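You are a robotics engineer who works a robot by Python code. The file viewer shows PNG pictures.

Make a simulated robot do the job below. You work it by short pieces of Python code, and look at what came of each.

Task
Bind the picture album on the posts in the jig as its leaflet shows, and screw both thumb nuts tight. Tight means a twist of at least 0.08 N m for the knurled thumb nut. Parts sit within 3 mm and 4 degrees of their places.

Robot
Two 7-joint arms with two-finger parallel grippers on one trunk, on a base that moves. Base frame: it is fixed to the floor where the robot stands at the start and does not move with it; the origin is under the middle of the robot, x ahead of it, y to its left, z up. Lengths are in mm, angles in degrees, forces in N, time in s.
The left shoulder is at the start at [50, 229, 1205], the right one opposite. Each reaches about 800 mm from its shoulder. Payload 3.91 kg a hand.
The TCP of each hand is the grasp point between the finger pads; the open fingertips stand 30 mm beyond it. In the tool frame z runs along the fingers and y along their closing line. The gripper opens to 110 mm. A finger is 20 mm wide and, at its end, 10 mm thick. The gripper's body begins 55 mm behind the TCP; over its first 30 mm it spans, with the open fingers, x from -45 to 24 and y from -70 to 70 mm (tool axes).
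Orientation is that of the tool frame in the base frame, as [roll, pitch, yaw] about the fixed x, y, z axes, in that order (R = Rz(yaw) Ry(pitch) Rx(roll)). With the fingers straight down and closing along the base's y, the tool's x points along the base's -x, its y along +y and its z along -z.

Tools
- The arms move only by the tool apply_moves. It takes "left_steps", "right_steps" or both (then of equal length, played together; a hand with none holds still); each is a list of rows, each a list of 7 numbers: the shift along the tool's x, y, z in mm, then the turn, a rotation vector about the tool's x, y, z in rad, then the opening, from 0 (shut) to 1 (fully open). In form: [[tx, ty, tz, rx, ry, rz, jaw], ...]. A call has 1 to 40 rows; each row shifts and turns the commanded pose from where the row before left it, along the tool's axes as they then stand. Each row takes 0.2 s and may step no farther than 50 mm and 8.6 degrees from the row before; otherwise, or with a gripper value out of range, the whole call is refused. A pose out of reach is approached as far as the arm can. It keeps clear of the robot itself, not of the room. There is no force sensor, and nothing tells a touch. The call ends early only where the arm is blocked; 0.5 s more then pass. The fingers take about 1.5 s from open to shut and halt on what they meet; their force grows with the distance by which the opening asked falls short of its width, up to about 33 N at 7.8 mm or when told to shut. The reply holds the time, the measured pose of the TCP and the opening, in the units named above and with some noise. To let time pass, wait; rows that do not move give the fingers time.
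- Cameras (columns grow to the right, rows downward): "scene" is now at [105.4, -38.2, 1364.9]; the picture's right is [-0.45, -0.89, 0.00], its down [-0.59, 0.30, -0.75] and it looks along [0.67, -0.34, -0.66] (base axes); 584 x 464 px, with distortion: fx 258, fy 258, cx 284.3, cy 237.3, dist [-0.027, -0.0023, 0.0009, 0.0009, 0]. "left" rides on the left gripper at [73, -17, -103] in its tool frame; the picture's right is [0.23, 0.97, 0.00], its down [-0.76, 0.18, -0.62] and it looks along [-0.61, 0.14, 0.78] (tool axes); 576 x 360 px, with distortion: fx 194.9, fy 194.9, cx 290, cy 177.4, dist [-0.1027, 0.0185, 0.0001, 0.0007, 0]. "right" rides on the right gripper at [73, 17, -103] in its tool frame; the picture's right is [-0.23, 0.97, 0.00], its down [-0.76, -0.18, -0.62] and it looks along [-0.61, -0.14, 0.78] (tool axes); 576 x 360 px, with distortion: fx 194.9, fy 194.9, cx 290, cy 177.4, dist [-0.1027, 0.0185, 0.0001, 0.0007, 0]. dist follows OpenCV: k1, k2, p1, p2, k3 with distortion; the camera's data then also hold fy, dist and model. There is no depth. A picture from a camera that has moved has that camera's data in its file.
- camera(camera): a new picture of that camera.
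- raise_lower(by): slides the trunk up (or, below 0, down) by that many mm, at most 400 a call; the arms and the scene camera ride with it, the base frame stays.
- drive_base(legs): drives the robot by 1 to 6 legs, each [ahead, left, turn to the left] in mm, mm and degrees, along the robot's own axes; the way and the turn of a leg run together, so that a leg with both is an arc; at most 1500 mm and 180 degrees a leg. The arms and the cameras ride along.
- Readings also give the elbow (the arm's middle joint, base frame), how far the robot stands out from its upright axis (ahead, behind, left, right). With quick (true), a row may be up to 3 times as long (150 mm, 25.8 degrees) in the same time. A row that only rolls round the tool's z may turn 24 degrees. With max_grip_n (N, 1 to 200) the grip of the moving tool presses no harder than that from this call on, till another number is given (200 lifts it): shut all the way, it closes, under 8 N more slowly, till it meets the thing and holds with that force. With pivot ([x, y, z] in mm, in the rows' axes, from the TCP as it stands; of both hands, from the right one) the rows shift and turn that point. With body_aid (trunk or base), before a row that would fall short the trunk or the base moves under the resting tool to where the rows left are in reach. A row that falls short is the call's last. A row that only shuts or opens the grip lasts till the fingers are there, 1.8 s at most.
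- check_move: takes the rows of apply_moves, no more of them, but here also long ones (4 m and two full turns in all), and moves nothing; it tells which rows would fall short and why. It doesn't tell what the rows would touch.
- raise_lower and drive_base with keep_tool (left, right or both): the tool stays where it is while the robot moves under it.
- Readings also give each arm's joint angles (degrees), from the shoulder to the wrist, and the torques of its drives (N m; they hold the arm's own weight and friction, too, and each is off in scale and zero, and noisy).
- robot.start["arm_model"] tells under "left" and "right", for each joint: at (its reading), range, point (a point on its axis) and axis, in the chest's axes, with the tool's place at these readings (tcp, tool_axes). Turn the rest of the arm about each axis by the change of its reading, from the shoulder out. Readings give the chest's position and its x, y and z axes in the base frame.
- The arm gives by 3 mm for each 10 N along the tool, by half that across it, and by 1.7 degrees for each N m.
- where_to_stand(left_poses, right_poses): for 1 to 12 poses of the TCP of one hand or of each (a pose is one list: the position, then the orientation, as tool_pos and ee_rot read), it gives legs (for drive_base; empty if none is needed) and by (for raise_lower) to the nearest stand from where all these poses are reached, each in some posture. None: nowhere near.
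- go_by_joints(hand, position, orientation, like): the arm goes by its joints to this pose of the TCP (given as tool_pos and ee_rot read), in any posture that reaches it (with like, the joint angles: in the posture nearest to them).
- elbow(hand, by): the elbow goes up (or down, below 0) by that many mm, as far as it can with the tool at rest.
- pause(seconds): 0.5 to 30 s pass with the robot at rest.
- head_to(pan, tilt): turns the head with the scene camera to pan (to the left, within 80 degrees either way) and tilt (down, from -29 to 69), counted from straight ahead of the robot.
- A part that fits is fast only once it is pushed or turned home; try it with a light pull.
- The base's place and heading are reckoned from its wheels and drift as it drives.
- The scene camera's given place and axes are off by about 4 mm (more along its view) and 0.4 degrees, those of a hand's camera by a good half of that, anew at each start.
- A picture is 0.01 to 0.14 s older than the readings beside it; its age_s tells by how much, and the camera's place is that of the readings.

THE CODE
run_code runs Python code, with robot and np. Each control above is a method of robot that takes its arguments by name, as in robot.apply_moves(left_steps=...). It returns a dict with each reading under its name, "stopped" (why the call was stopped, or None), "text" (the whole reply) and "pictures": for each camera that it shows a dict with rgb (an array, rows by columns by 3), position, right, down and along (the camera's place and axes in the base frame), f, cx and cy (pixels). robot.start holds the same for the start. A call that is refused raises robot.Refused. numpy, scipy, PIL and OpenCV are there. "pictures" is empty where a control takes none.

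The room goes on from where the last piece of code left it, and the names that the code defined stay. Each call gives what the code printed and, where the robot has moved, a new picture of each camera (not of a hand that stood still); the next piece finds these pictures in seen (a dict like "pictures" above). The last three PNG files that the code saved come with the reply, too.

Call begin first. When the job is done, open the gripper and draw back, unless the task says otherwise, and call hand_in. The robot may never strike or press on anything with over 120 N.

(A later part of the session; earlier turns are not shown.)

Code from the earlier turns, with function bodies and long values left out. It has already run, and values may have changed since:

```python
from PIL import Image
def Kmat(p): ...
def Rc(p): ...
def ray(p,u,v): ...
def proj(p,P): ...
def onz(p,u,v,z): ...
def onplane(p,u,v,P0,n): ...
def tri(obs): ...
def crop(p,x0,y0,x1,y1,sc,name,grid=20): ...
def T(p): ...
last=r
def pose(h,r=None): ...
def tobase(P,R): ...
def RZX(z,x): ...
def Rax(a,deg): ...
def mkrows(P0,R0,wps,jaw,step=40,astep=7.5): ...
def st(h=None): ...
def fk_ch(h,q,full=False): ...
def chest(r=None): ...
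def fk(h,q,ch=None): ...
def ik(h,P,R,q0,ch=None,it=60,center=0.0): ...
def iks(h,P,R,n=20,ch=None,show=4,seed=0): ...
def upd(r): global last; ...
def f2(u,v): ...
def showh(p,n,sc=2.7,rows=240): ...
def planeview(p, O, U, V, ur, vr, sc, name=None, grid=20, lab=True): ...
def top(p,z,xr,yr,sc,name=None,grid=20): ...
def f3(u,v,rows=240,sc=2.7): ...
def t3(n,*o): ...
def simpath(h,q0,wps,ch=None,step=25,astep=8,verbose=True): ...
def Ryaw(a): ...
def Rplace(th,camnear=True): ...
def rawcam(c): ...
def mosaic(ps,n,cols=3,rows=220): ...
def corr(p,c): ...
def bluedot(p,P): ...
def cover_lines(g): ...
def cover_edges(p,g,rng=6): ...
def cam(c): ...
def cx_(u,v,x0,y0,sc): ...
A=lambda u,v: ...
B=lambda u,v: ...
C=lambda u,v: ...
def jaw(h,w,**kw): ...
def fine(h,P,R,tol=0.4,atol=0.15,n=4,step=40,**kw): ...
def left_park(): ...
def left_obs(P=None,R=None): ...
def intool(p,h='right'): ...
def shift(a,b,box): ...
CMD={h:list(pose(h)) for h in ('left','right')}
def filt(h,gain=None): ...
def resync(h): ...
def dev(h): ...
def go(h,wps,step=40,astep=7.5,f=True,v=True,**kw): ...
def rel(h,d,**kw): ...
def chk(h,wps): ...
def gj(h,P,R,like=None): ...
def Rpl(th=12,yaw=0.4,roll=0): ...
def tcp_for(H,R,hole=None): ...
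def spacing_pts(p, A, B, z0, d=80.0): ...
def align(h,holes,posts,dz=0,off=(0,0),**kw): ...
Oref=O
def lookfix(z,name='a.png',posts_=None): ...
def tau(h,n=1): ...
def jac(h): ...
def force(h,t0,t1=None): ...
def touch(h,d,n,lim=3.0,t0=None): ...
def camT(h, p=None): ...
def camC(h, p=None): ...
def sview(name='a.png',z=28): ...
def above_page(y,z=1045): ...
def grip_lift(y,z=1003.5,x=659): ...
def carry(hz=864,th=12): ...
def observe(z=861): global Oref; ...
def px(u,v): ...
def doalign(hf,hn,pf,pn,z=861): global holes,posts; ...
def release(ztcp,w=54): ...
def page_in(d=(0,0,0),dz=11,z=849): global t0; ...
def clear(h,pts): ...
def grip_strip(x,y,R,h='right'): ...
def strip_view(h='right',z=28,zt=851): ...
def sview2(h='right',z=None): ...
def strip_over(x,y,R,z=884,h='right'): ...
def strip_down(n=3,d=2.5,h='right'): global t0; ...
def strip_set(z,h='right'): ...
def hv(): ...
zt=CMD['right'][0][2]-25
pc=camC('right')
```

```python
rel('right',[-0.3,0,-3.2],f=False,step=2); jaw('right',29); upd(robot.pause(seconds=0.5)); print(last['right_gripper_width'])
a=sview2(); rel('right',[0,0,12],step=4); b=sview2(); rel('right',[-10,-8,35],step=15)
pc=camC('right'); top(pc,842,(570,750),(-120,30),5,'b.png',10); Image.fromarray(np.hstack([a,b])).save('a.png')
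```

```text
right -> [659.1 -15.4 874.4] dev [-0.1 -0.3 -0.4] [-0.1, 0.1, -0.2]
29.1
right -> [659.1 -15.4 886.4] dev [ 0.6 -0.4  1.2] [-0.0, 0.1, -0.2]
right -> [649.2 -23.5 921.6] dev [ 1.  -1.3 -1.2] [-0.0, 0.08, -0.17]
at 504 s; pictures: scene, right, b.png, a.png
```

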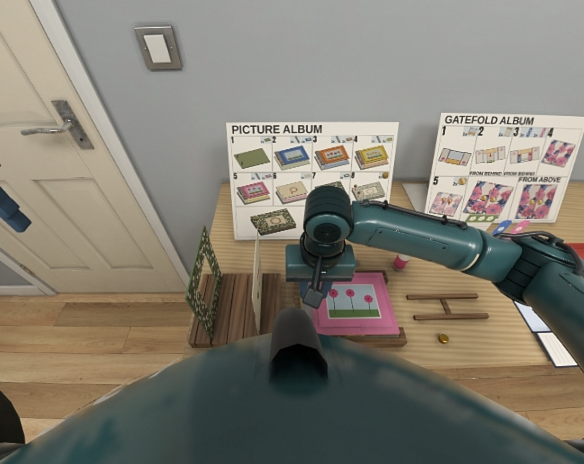

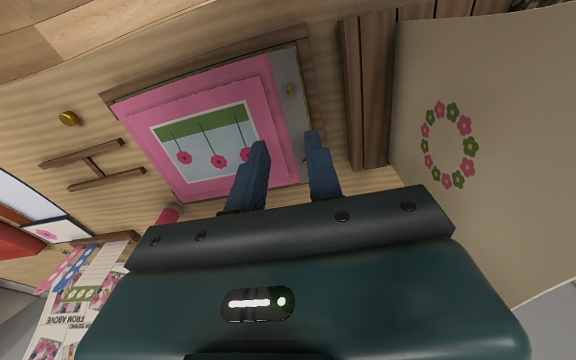

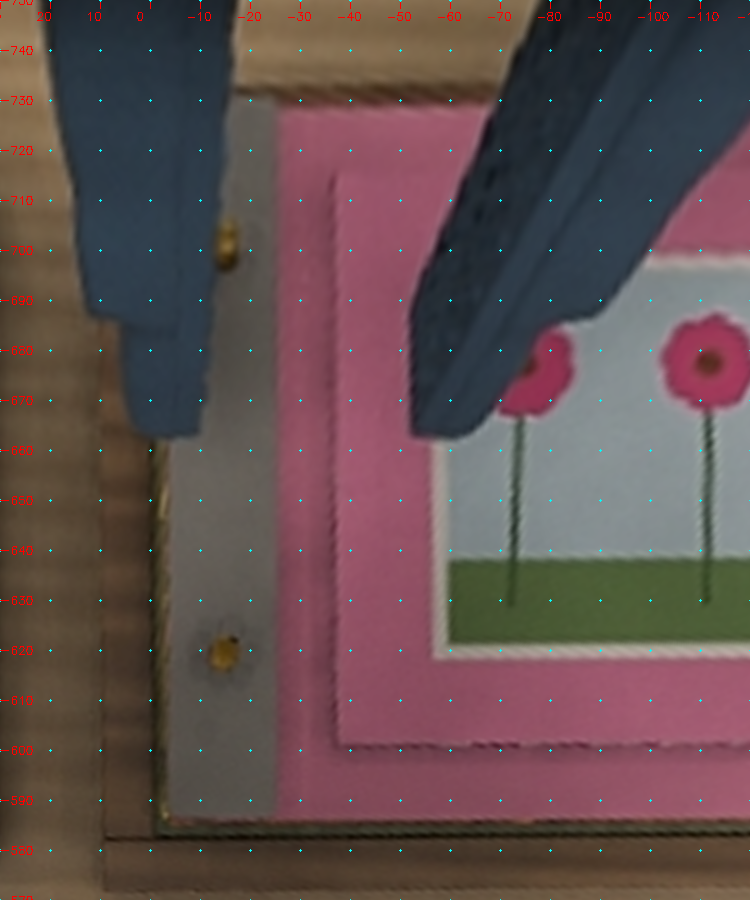

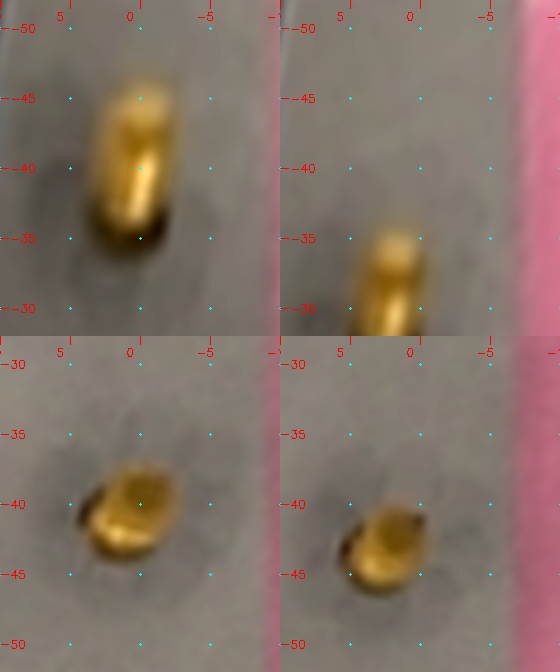

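```python
rel('right',[0,-40,0]); above_page(82.4)
```

```text
right -> [649.3 -63.6 921.4] dev [ 2.  -0.9 -0.3] [-0.0, 0.07, -0.04]
right -> [ 658.5   82.4 1045. ] dev [-0.3  0.6 -1.7] [-0.1, -0.3, 0.1]
at 512 s; pictures: scene, right, a.png
```

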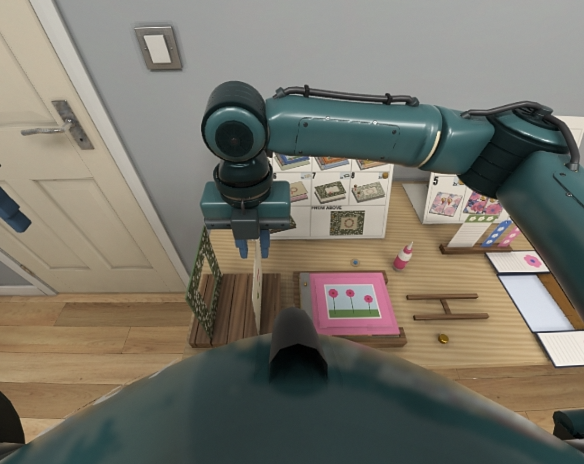

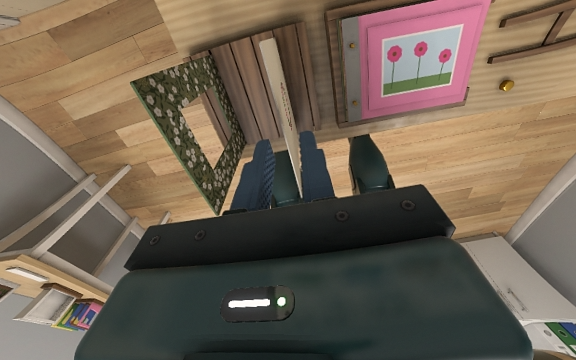

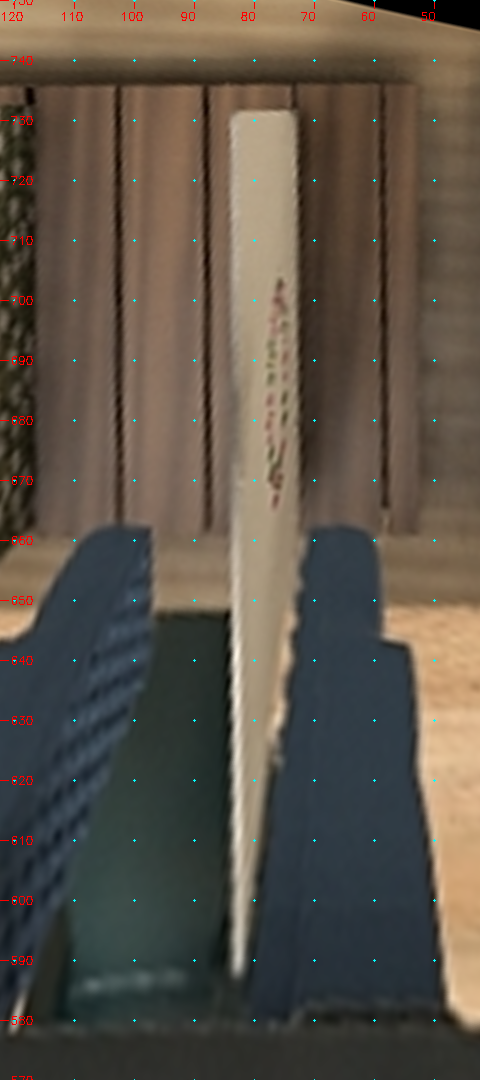

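```python
grip_lift(83.3,x=659); 
def carry(hz=864,th=12):
    y=CMD['right'][0][1]; z=CMD['right'][0][2]
    go('right',[([655,min(y,20),z],Ryaw(150)),([650,-70,z],Ryaw(90)),([660,-170,1200],Ryaw(30)),([660,-210,1130],Ryaw(0)),([660,-225,1040],Rpl(40)),([660,-225,950],Rpl(th))],step=30,astep=6)
    pr=cam('right'); crop(pr,220,20,340,160,5,'b.png',10)
carry(th=9)
pt=camT('right'); print(proj(pt,[[72,0,3],[72,0,197],[-72,0,197]]))
```

```text
right -> [ 659.    83.3 1003.5] dev [-2.2 -1.7 -0.7] [-0.2, -0.4, 0.1]
right -> [ 658.7   83.  1023.4] dev [ 1.1  0.9 -0.7] [0.13, 0.26, 0.08]
right -> [ 658.8   83.2 1053.3] dev [-0.9 -0.1 -0.5] [0.01, 0.12, 0.07]
right -> [ 658.7   83.2 1230.2] dev [-0.4 -1.1  0.6] [0.01, 0.1, -0.04]
width 0.4 0.2
right -> [ 660. -225.  950.] dev [ 0.6 -0.9  1.1] [0.2, -0.2, 0.2]
[[248.6  48. ]
 [275.5  36.1]
 [298.2 133.5]]
at 529 s; pictures: scene, right, b.png
```

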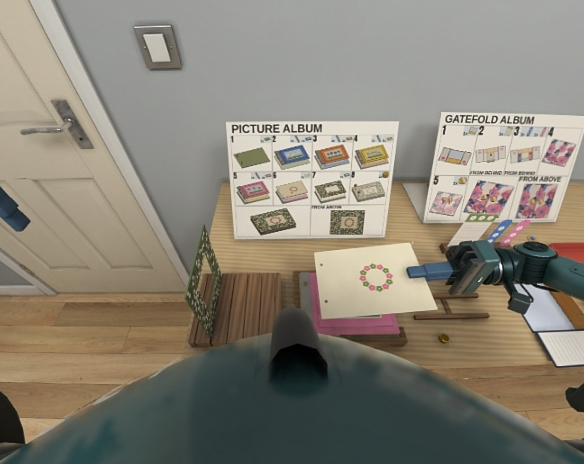

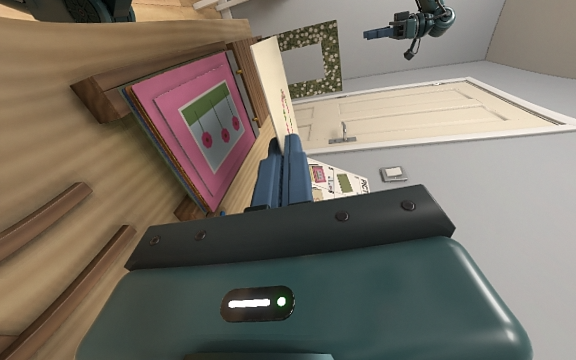

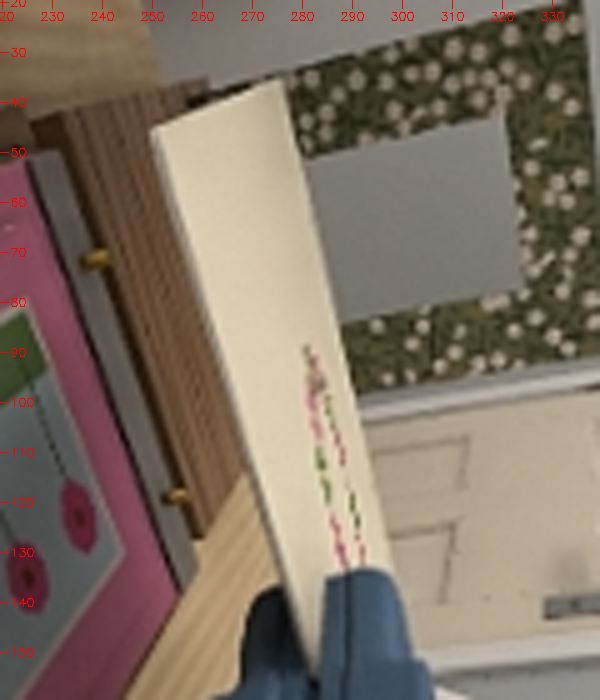

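```python
go('right',[(tcp_for([660,-38,861.5],Rpl(9)),Rpl(9))],step=20); observe()
```

```text
right -> [ 660.3 -219.7  890.3] dev [-0.1  0.9 -1. ] [0.2, -0.1, 0.2]
left -> [637. -38. 925.] dev [-0.9 -0.3 -1.4] [0.1, -0.2, -0.31]
at 535 s; pictures: scene, right, left, a.png
```

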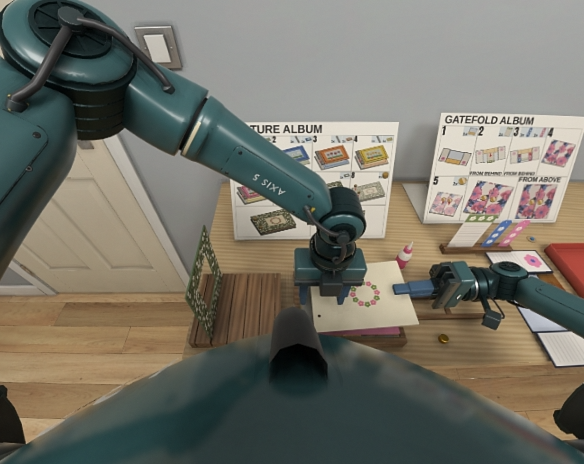

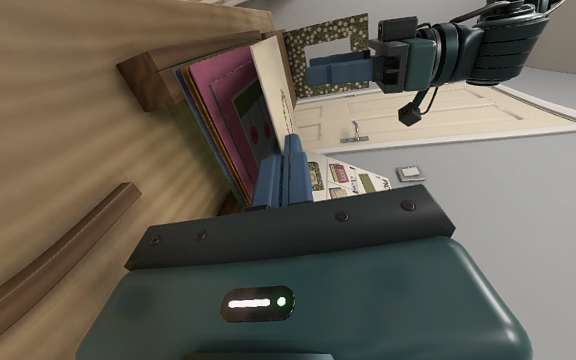

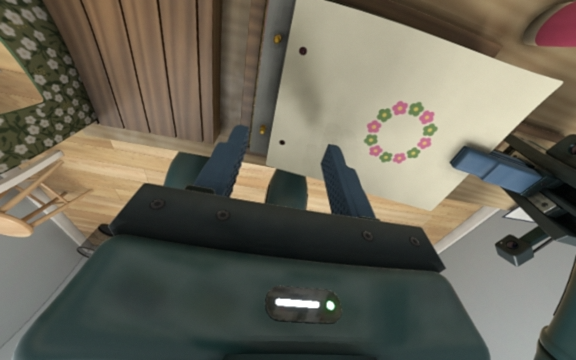

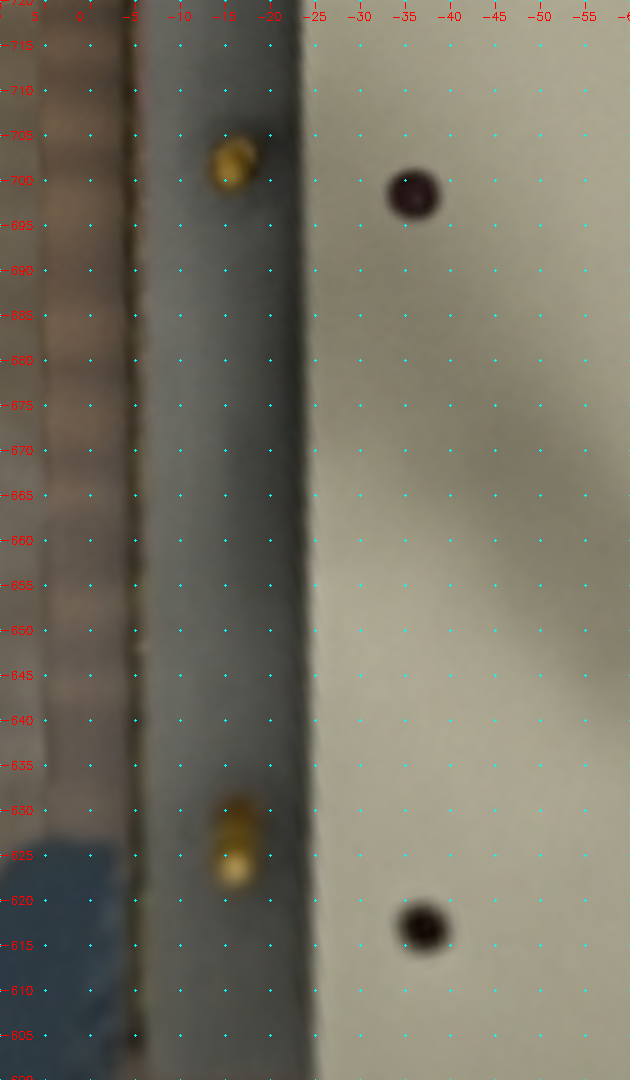

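```python
doalign((414,195),(423,927),(230,170),(234,867))
```

```text
(array([698.6, -35.8, 863.7]), array([618.6, -36.8, 863.7])) (array([700.6, -15.3, 855.5]), array([620.6, -15.8, 855.5]))
turn -0.38 shift [ 1.9 20.8  0. ]
right -> [ 661.  -198.8  890.1] dev [0.  1.1 0.3] [-0.03, -0.09, 0.05]
right -> [ 661.  -198.8  885.4] dev [ 0.1  0.9 -0.6] [0.07, -0.08, 0.05]
static shift [0.03999999910593033, -0.009999999776482582]
at 536 s; pictures: scene, right, a.png
```

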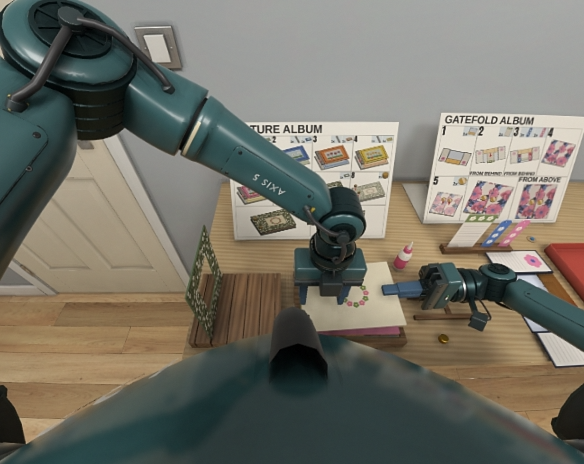

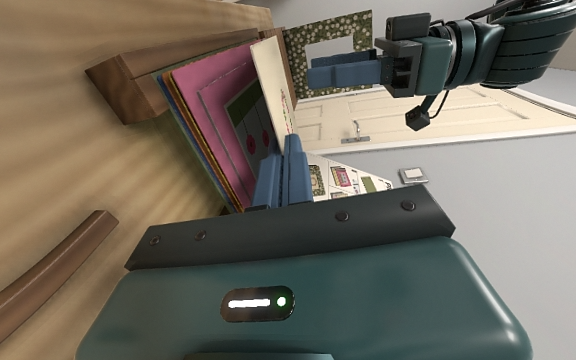

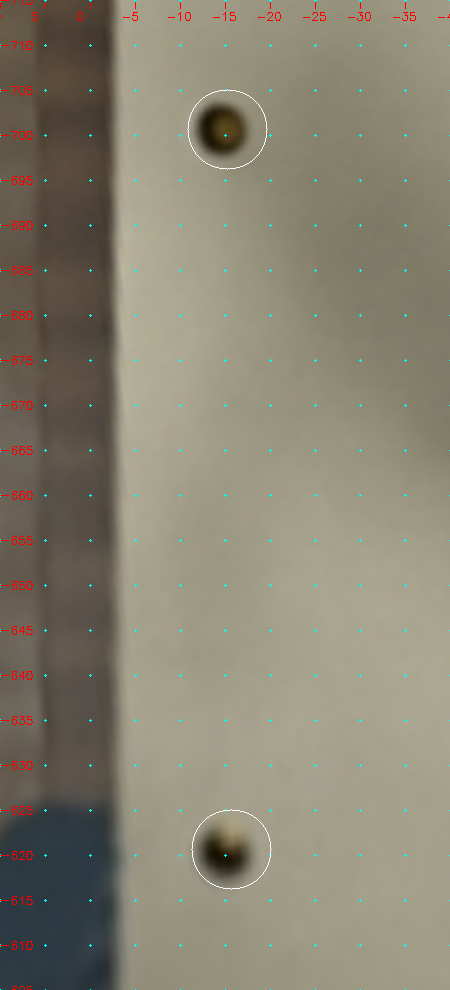

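```python
page_in((0,-0.6,0),dz=9.5,z=849.5)
```

```text
right -> [ 661.  -199.4  885.4] dev [ 0.3  0.4 -0.4] [-0.03, -0.09, 0.05]
static shift [0.05999999865889549, -0.029999999329447746]
[ 661.  -199.4  883. ] dev [ 1.1  0.7 -0. ] F [ 0.1 -0.6  0.5]
[ 661.  -199.4  880.6] dev [ 0.6 -0.3 -0.9] F [-0.1 -0.4  0.7]
[ 661.  -199.4  878.3] dev [1.1 1.2 0.4] F [-0.7 -1.   1.1]
[ 661.  -199.4  875.9] dev [0.2 0.9 1.5] F [-0.8 -1.7  0.9]
static shift [0.07999999821186066, -0.009999999776482582]
at 539 s; pictures: scene, right, c.png, a.png, b.png
```

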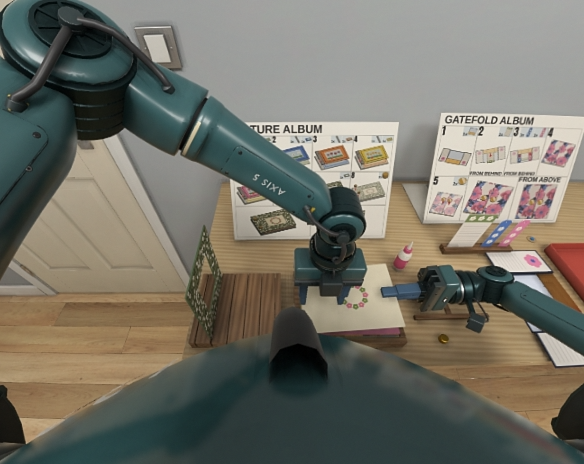

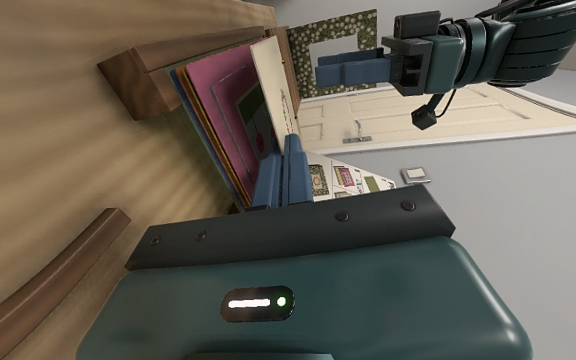

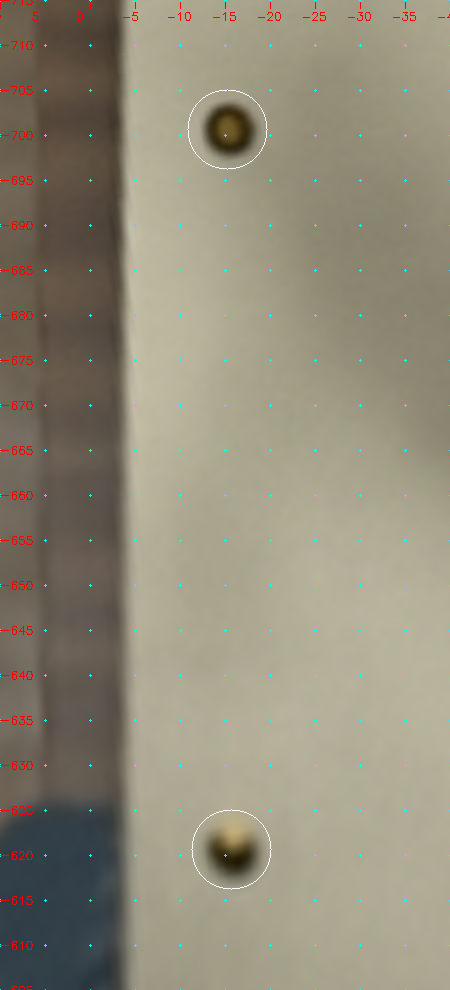

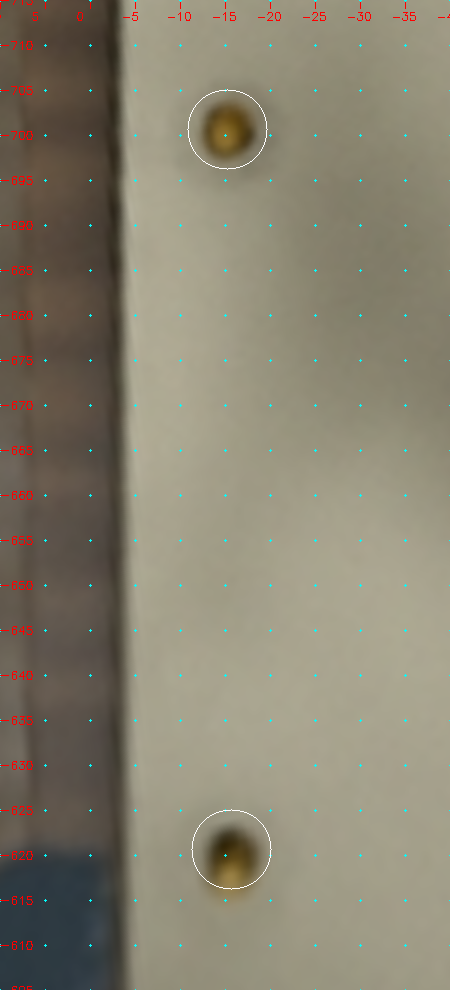

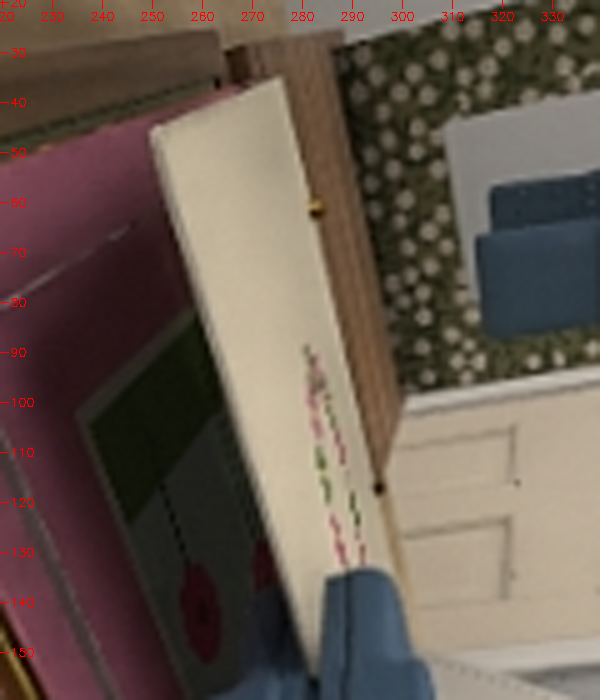

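```python
def letdown(w):
    jaw('right',10); jaw('right',21); jaw('right',w)
    rel('right',[0,-42,0],step=4,f=False)
    pr=camC('right'); crop(pr,160,20,340,220,4,'b.png',10); lookfix(847,'c.png')
letdown(32)
rel('right',[0,-10,70]); left_park(); go('right',[([660,-200,1100],Ryaw(0))]); above_page(180.5,1050)
```

```text
right -> [ 661.  -241.4  875.9] dev [ 0.2  1.  -0.6] [0.07, -0.08, 0.05]
static shift [0.07999999821186066, -0.03999999910593033]
right -> [ 661.  -251.4  945.9] dev [ 0.3 -0.2 -0.1] [-0.23, -0.19, -0.05]
left -> [ 640.  430. 1130.] dev [-0.3  0.4 -3.3] [0.0, 0.3, -0.2]
right -> [ 660. -200. 1100.] dev [ 0.3  0.4 -0.2] [-0.2, -0.1, -0.4]
right -> [ 658.5  180.5 1050. ] dev [-0.2 -0.6  1.4] [-0.4, 0.2, 0.3]
at 558 s; pictures: scene, right, left, b.png, c.png, a.png
```

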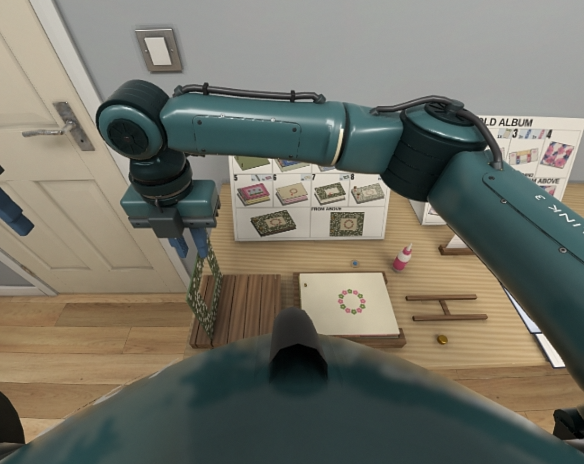

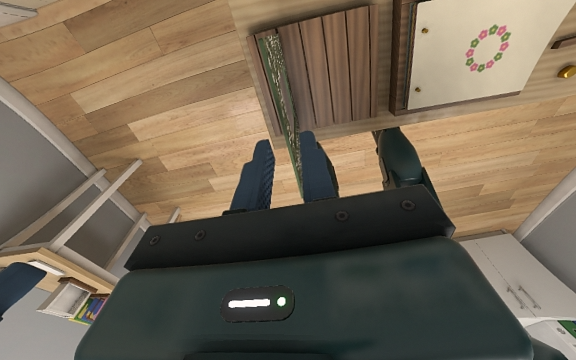

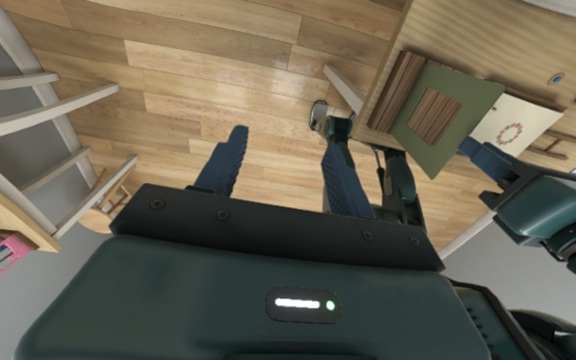

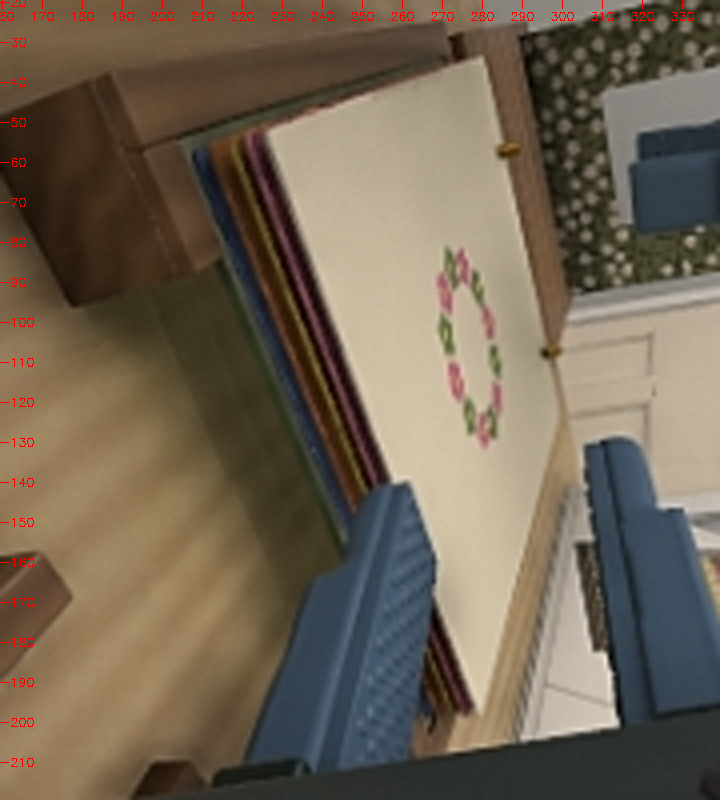

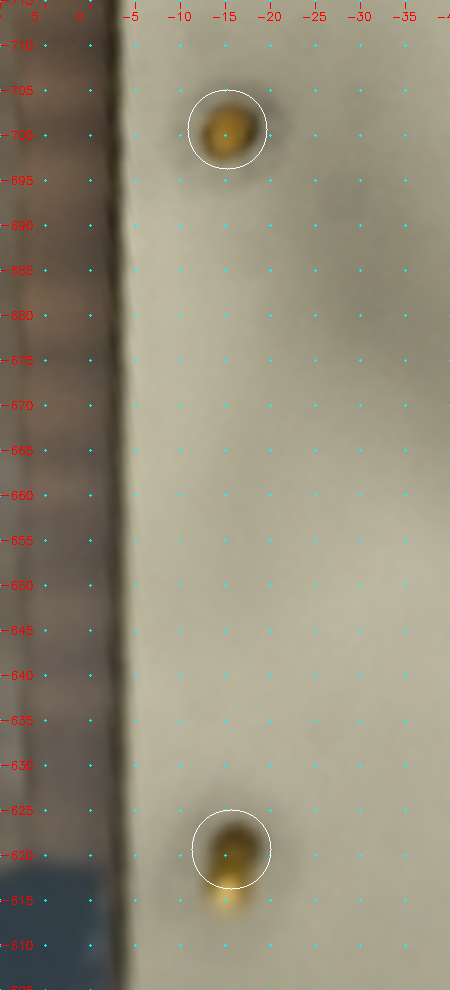

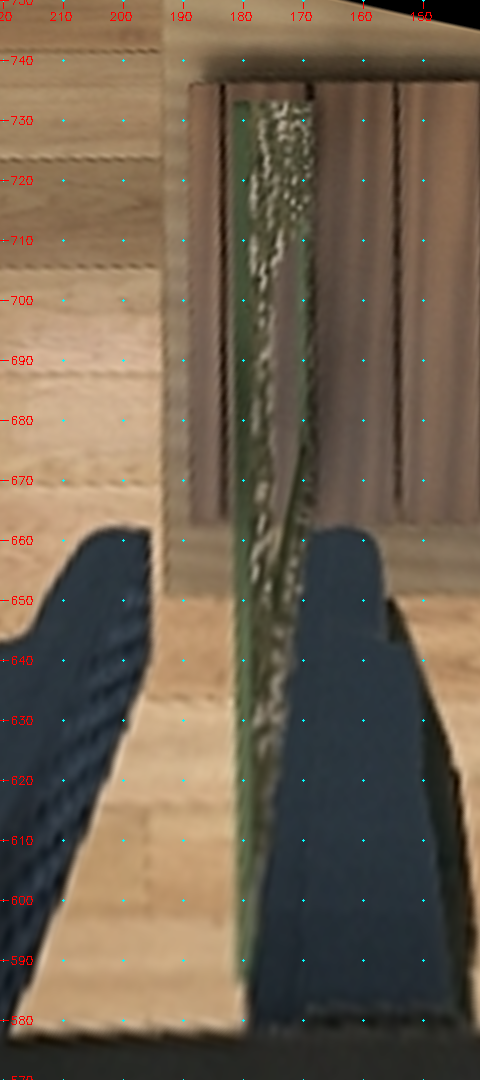

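```python
grip_lift(180.4,z=1009.5,x=658.5); carry(th=8)
HC=np.array([-1,0,188.])
go('right',[(tcp_for([660,-40,863],Rpl(8),HC),Rpl(8))],step=20); observe()
```

```text
right -> [ 658.5  180.4 1009.5] dev [ 0.7  1.4 -0.1] [0.4, 0.2, 0.1]
right -> [ 658.6  180.6 1029.5] dev [ 0.1 -0.2  1.1] [0.34, 0.17, 0.08]
right -> [ 658.6  180.6 1059.7] dev [-1.7 -0.5  2.4] [0.29, 0.15, 0.07]
right -> [ 658.4  180.5 1243. ] dev [-0.2 -0.6 -0.4] [0.24, 0.22, 0.06]
width 1.6 1.5
right -> [ 660. -225.  950.] dev [ 2.5 -1.2 -1.5] [-0.1, -0.4, 0.2]
right -> [ 660.3 -226.2  889.2] dev [-1.1 -1.1  1.4] [-0.3, -0.3, 0.1]
left -> [637. -38. 925.] dev [-0.1  0.5 -2.6] [0.1, -0.1, -0.01]
at 581 s; pictures: scene, right, left, b.png, a.png
```

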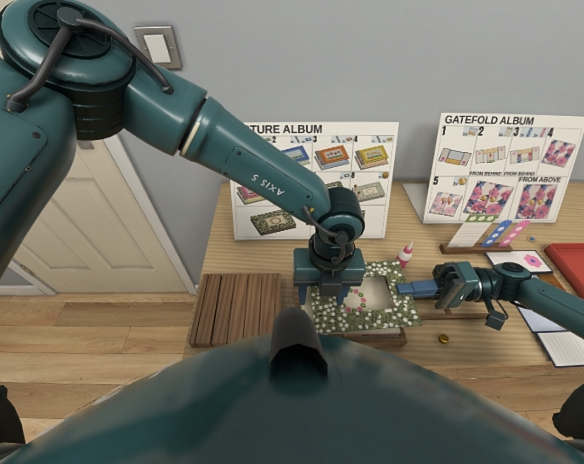

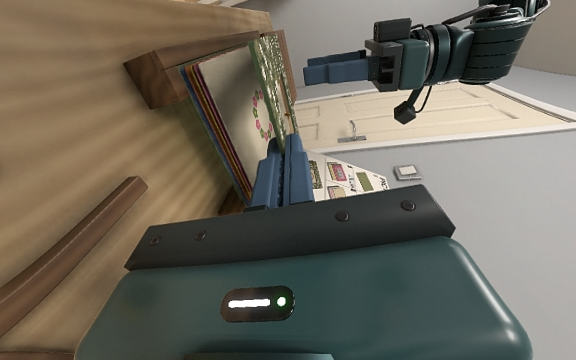

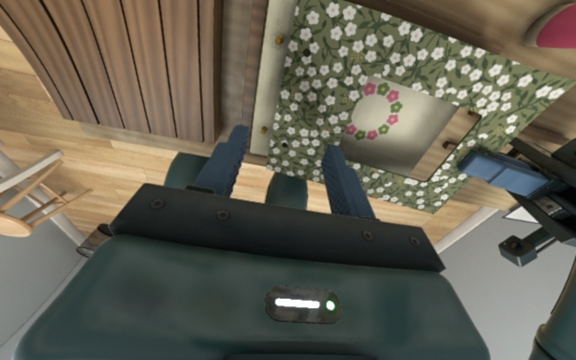

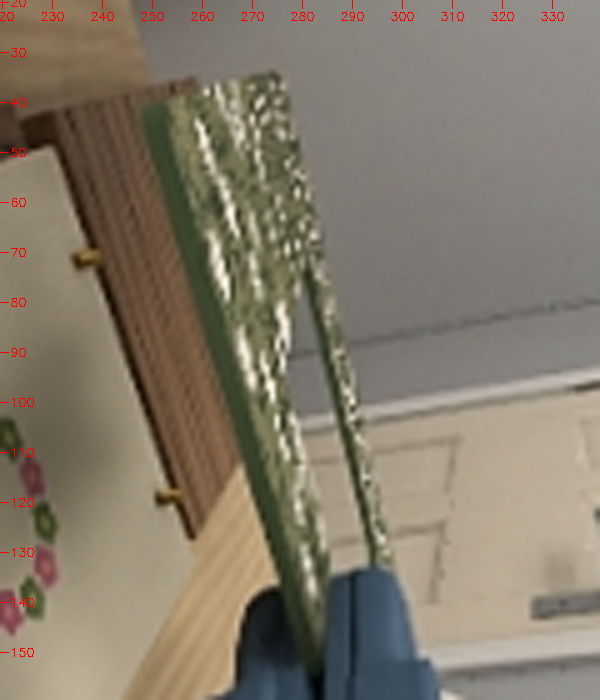

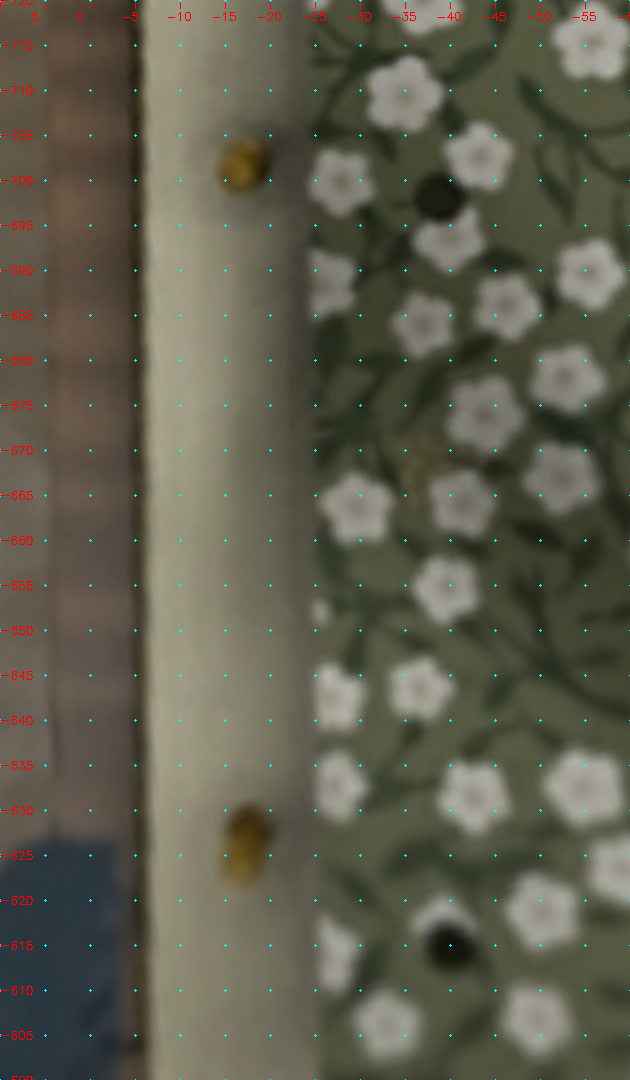

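```python
holes=spacing_pts(Oref,px(440,198),px(449,945),861); posts=spacing_pts(Oref,px(240,170),px(242,866),861); print(holes,posts)
align('right',holes,posts,step=10); rel('right',[0,0,posts[0][2]+4.5-holes[0][2]],f=False)
O=lookfix(posts[0][2]+4.5)
im=np.array(Image.open('a.png')); Image.fromarray(np.clip(im.astype(float)*1.8,0,255).astype(np.uint8)).save('a.png')
```

```text
(array([698.7, -38.3, 867. ]), array([618.7, -39.3, 867. ])) (array([700.6, -16.4, 855.3]), array([620.6, -16.7, 855.3]))
turn -0.53 shift [ 1.9 22.2  0. ]
right -> [ 660.3 -204.1  889.4] dev [-1.4 -0.   0.8] [0.24, 0.25, 0.21]
right -> [ 660.3 -204.1  882.1] dev [-0.1  0.2 -0.3] [0.35, 0.24, 0.11]
static shift [-0.029999999329447746, 0.07000000029802322]
at 582 s; pictures: scene, right, a.png
```

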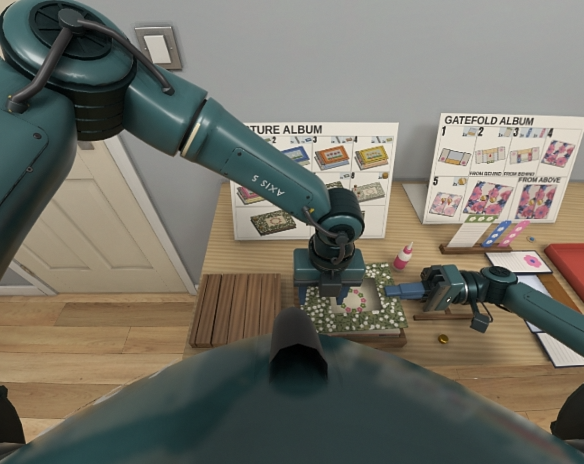

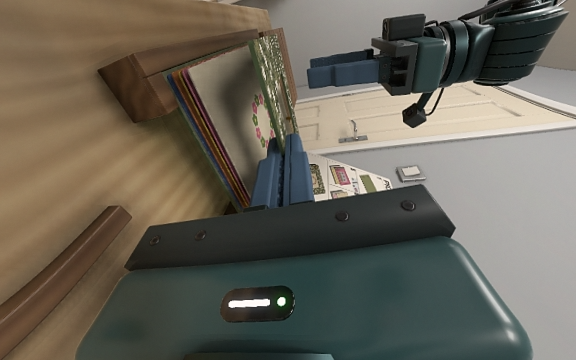

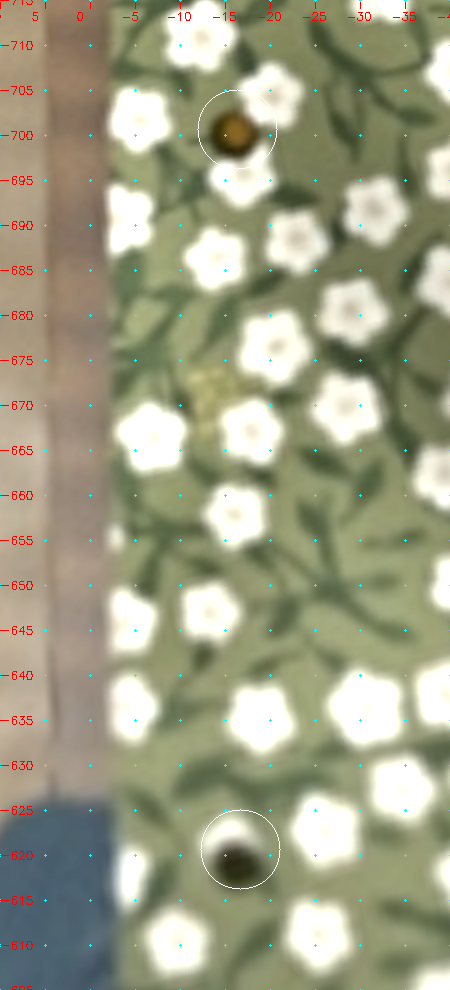

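```python
rel('right',[0,-0.3,0],f=False); t0=tau('right',2); touch('right',[0,0,-1.7],6,lim=1.4,t0=t0)
O=lookfix(851); im=np.array(Image.open('a.png')); Image.fromarray(np.clip(im.astype(float)*1.5,0,255).astype(np.uint8)).save('a.png')
pr=cam('right'); crop(pr,220,20,340,160,6,'b.png',10)
```

```text
right -> [ 660.3 -204.4  882.1] dev [ 1.2 -0.   0.7] [0.24, 0.25, 0.21]
[ 660.3 -204.4  880.4] dev [0.2 0.8 0.1] F [ 0.1 -0.1  0.2]
[ 660.3 -204.4  878.7] dev [-0.9  0.4 -0.8] F [ 0.2 -0.4 -0. ]
[ 660.3 -204.4  877. ] dev [ 0.4 -0.5 -0.8] F [ 0.2 -0.6 -0. ]
[ 660.3 -204.4  875.3] dev [ 0.9 -0.3  1.3] F [ 0.2 -0.3  0. ]
[ 660.3 -204.4  873.6] dev [-0.1  0.1 -0.3] F [-0.  -0.8  0.2]
[ 660.3 -204.4  871.9] dev [ 0.7 -0.6  1. ] F [ 0.  -0.5  0.5]
static shift [-0.09000000357627869, 0.029999999329447746]
at 587 s; pictures: scene, right, a.png, b.png
```

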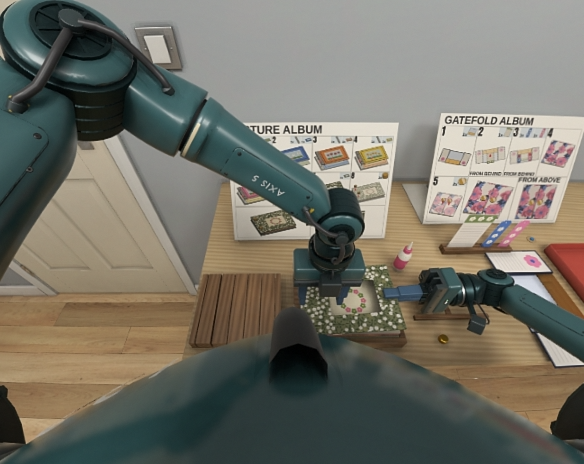

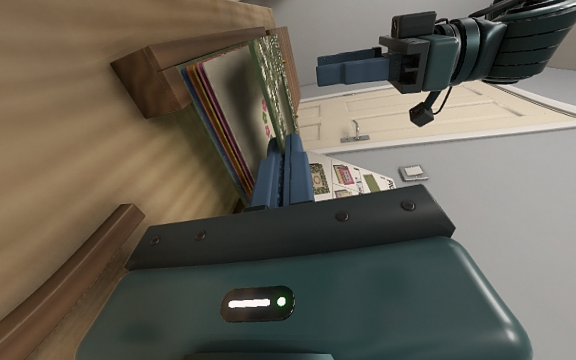

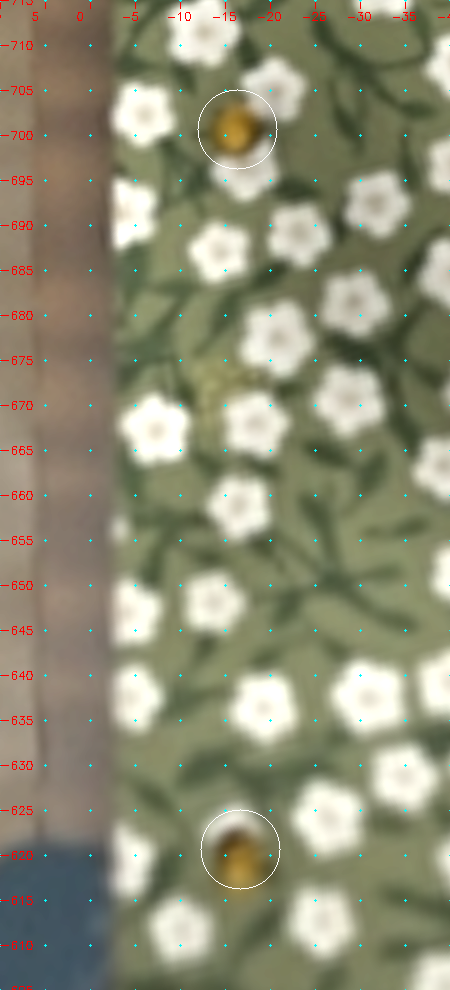

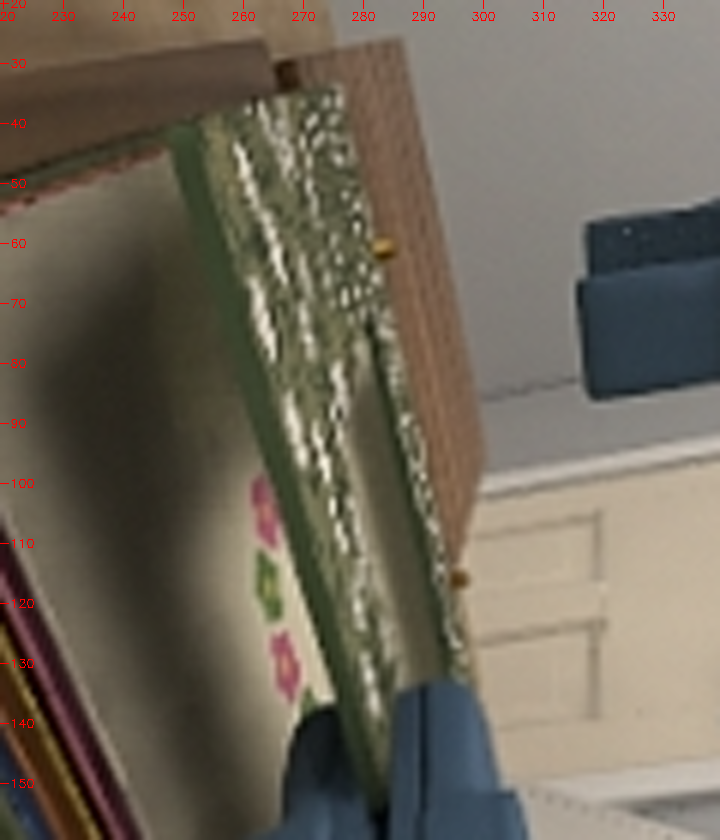

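```python
jaw('right',8); jaw('right',16); jaw('right',24)
rel('right',[0,-42,0],step=3,f=False)
pr=camC('right'); crop(pr,160,20,340,220,4,'b.png',10); O=lookfix(849.5,'c.png')
planeview(pr,[0,-16,0],[1,0,0],[0,0,1],(570,750),(870,810),7,'a.png',5);
```

```text
right -> [ 660.3 -246.4  871.9] dev [-0.2 -0.4 -0.6] [-0.16, 0.25, 0.21]
static shift [-0.10999999940395355, 0.009999999776482582]
at 592 s; pictures: scene, right, b.png, c.png, a.png
```

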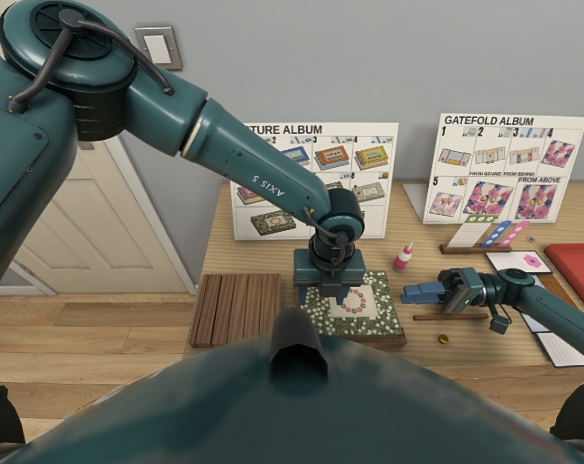

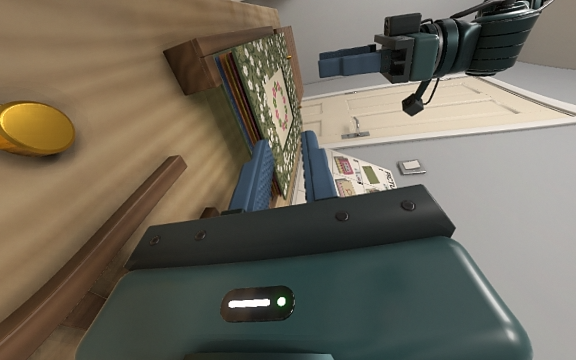

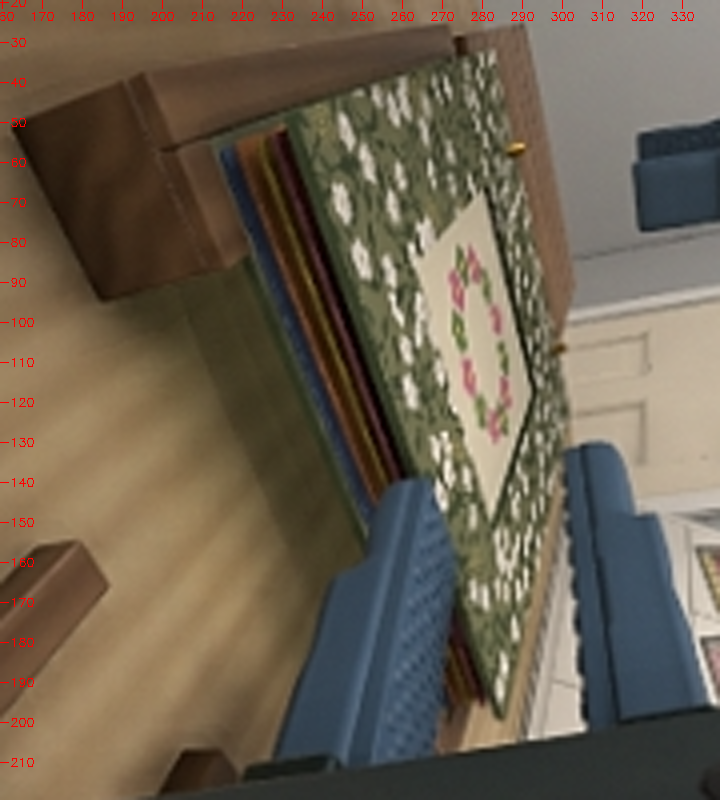

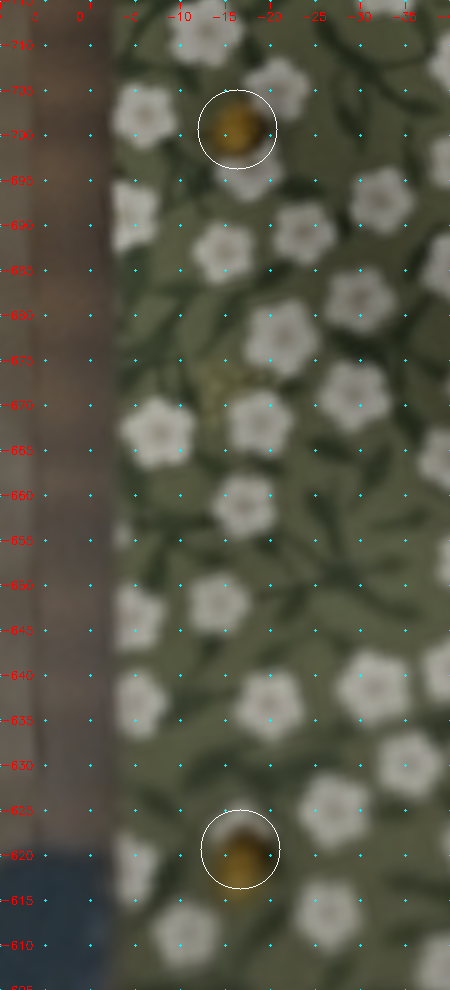

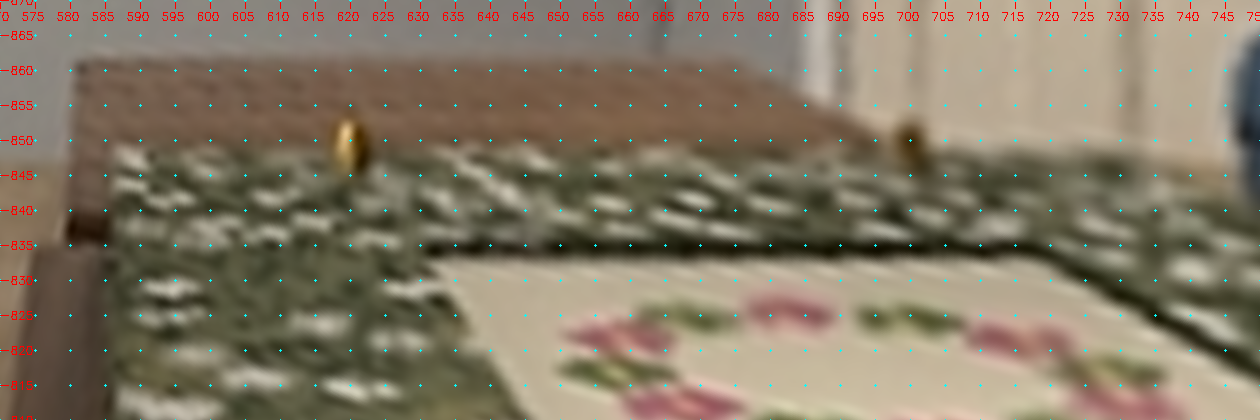

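```python
rel('right',[0,-10,70]); left_park(); jaw('right',40)
go('right',[([620,-330,1000],Ryaw(0))])
Rs=Rax('y',-45)@Ryaw(0)
wps=[([589,-304,900],Ryaw(0)),([589,-304,865],Ryaw(0))]
chk('right',wps); go('right',wps,step=25); st('right')
pc=camC('right'); N1=pc; top(pc,810,(560,620),(-335,-275),14,'a.png',5); crop(pc,250,70,330,150,10,'b.png',5)
```

```text
right -> [ 660.3 -256.4  941.9] dev [-1.5 -1.5  0.1] [0.15, 0.34, 0.01]
left -> [ 640.  430. 1130.] dev [-0.5  0.5 -1.9] [-0.1, 0.1, 0.0]
right -> [ 620. -330. 1000.] dev [1.7 0.5 0.3] [0.0, 0.1, -0.0]
every row is in reach
right -> [ 589. -304.  865.] dev [ 0.1  0.5 -0.3] [0.0, 0.2, -0.0]
right P [ 589.1 -303.5  864.7] z [-0.003, 0.0, -1.0] x [-1.0, 0.0, 0.003] w 40.3 q [-1.6, 73.0, -24.1, 127.4, 60.8, -81.3, 43.1] elb [ 364.4 -490.9 1113.1]
at 602 s; pictures: scene, right, left, a.png, b.png
```

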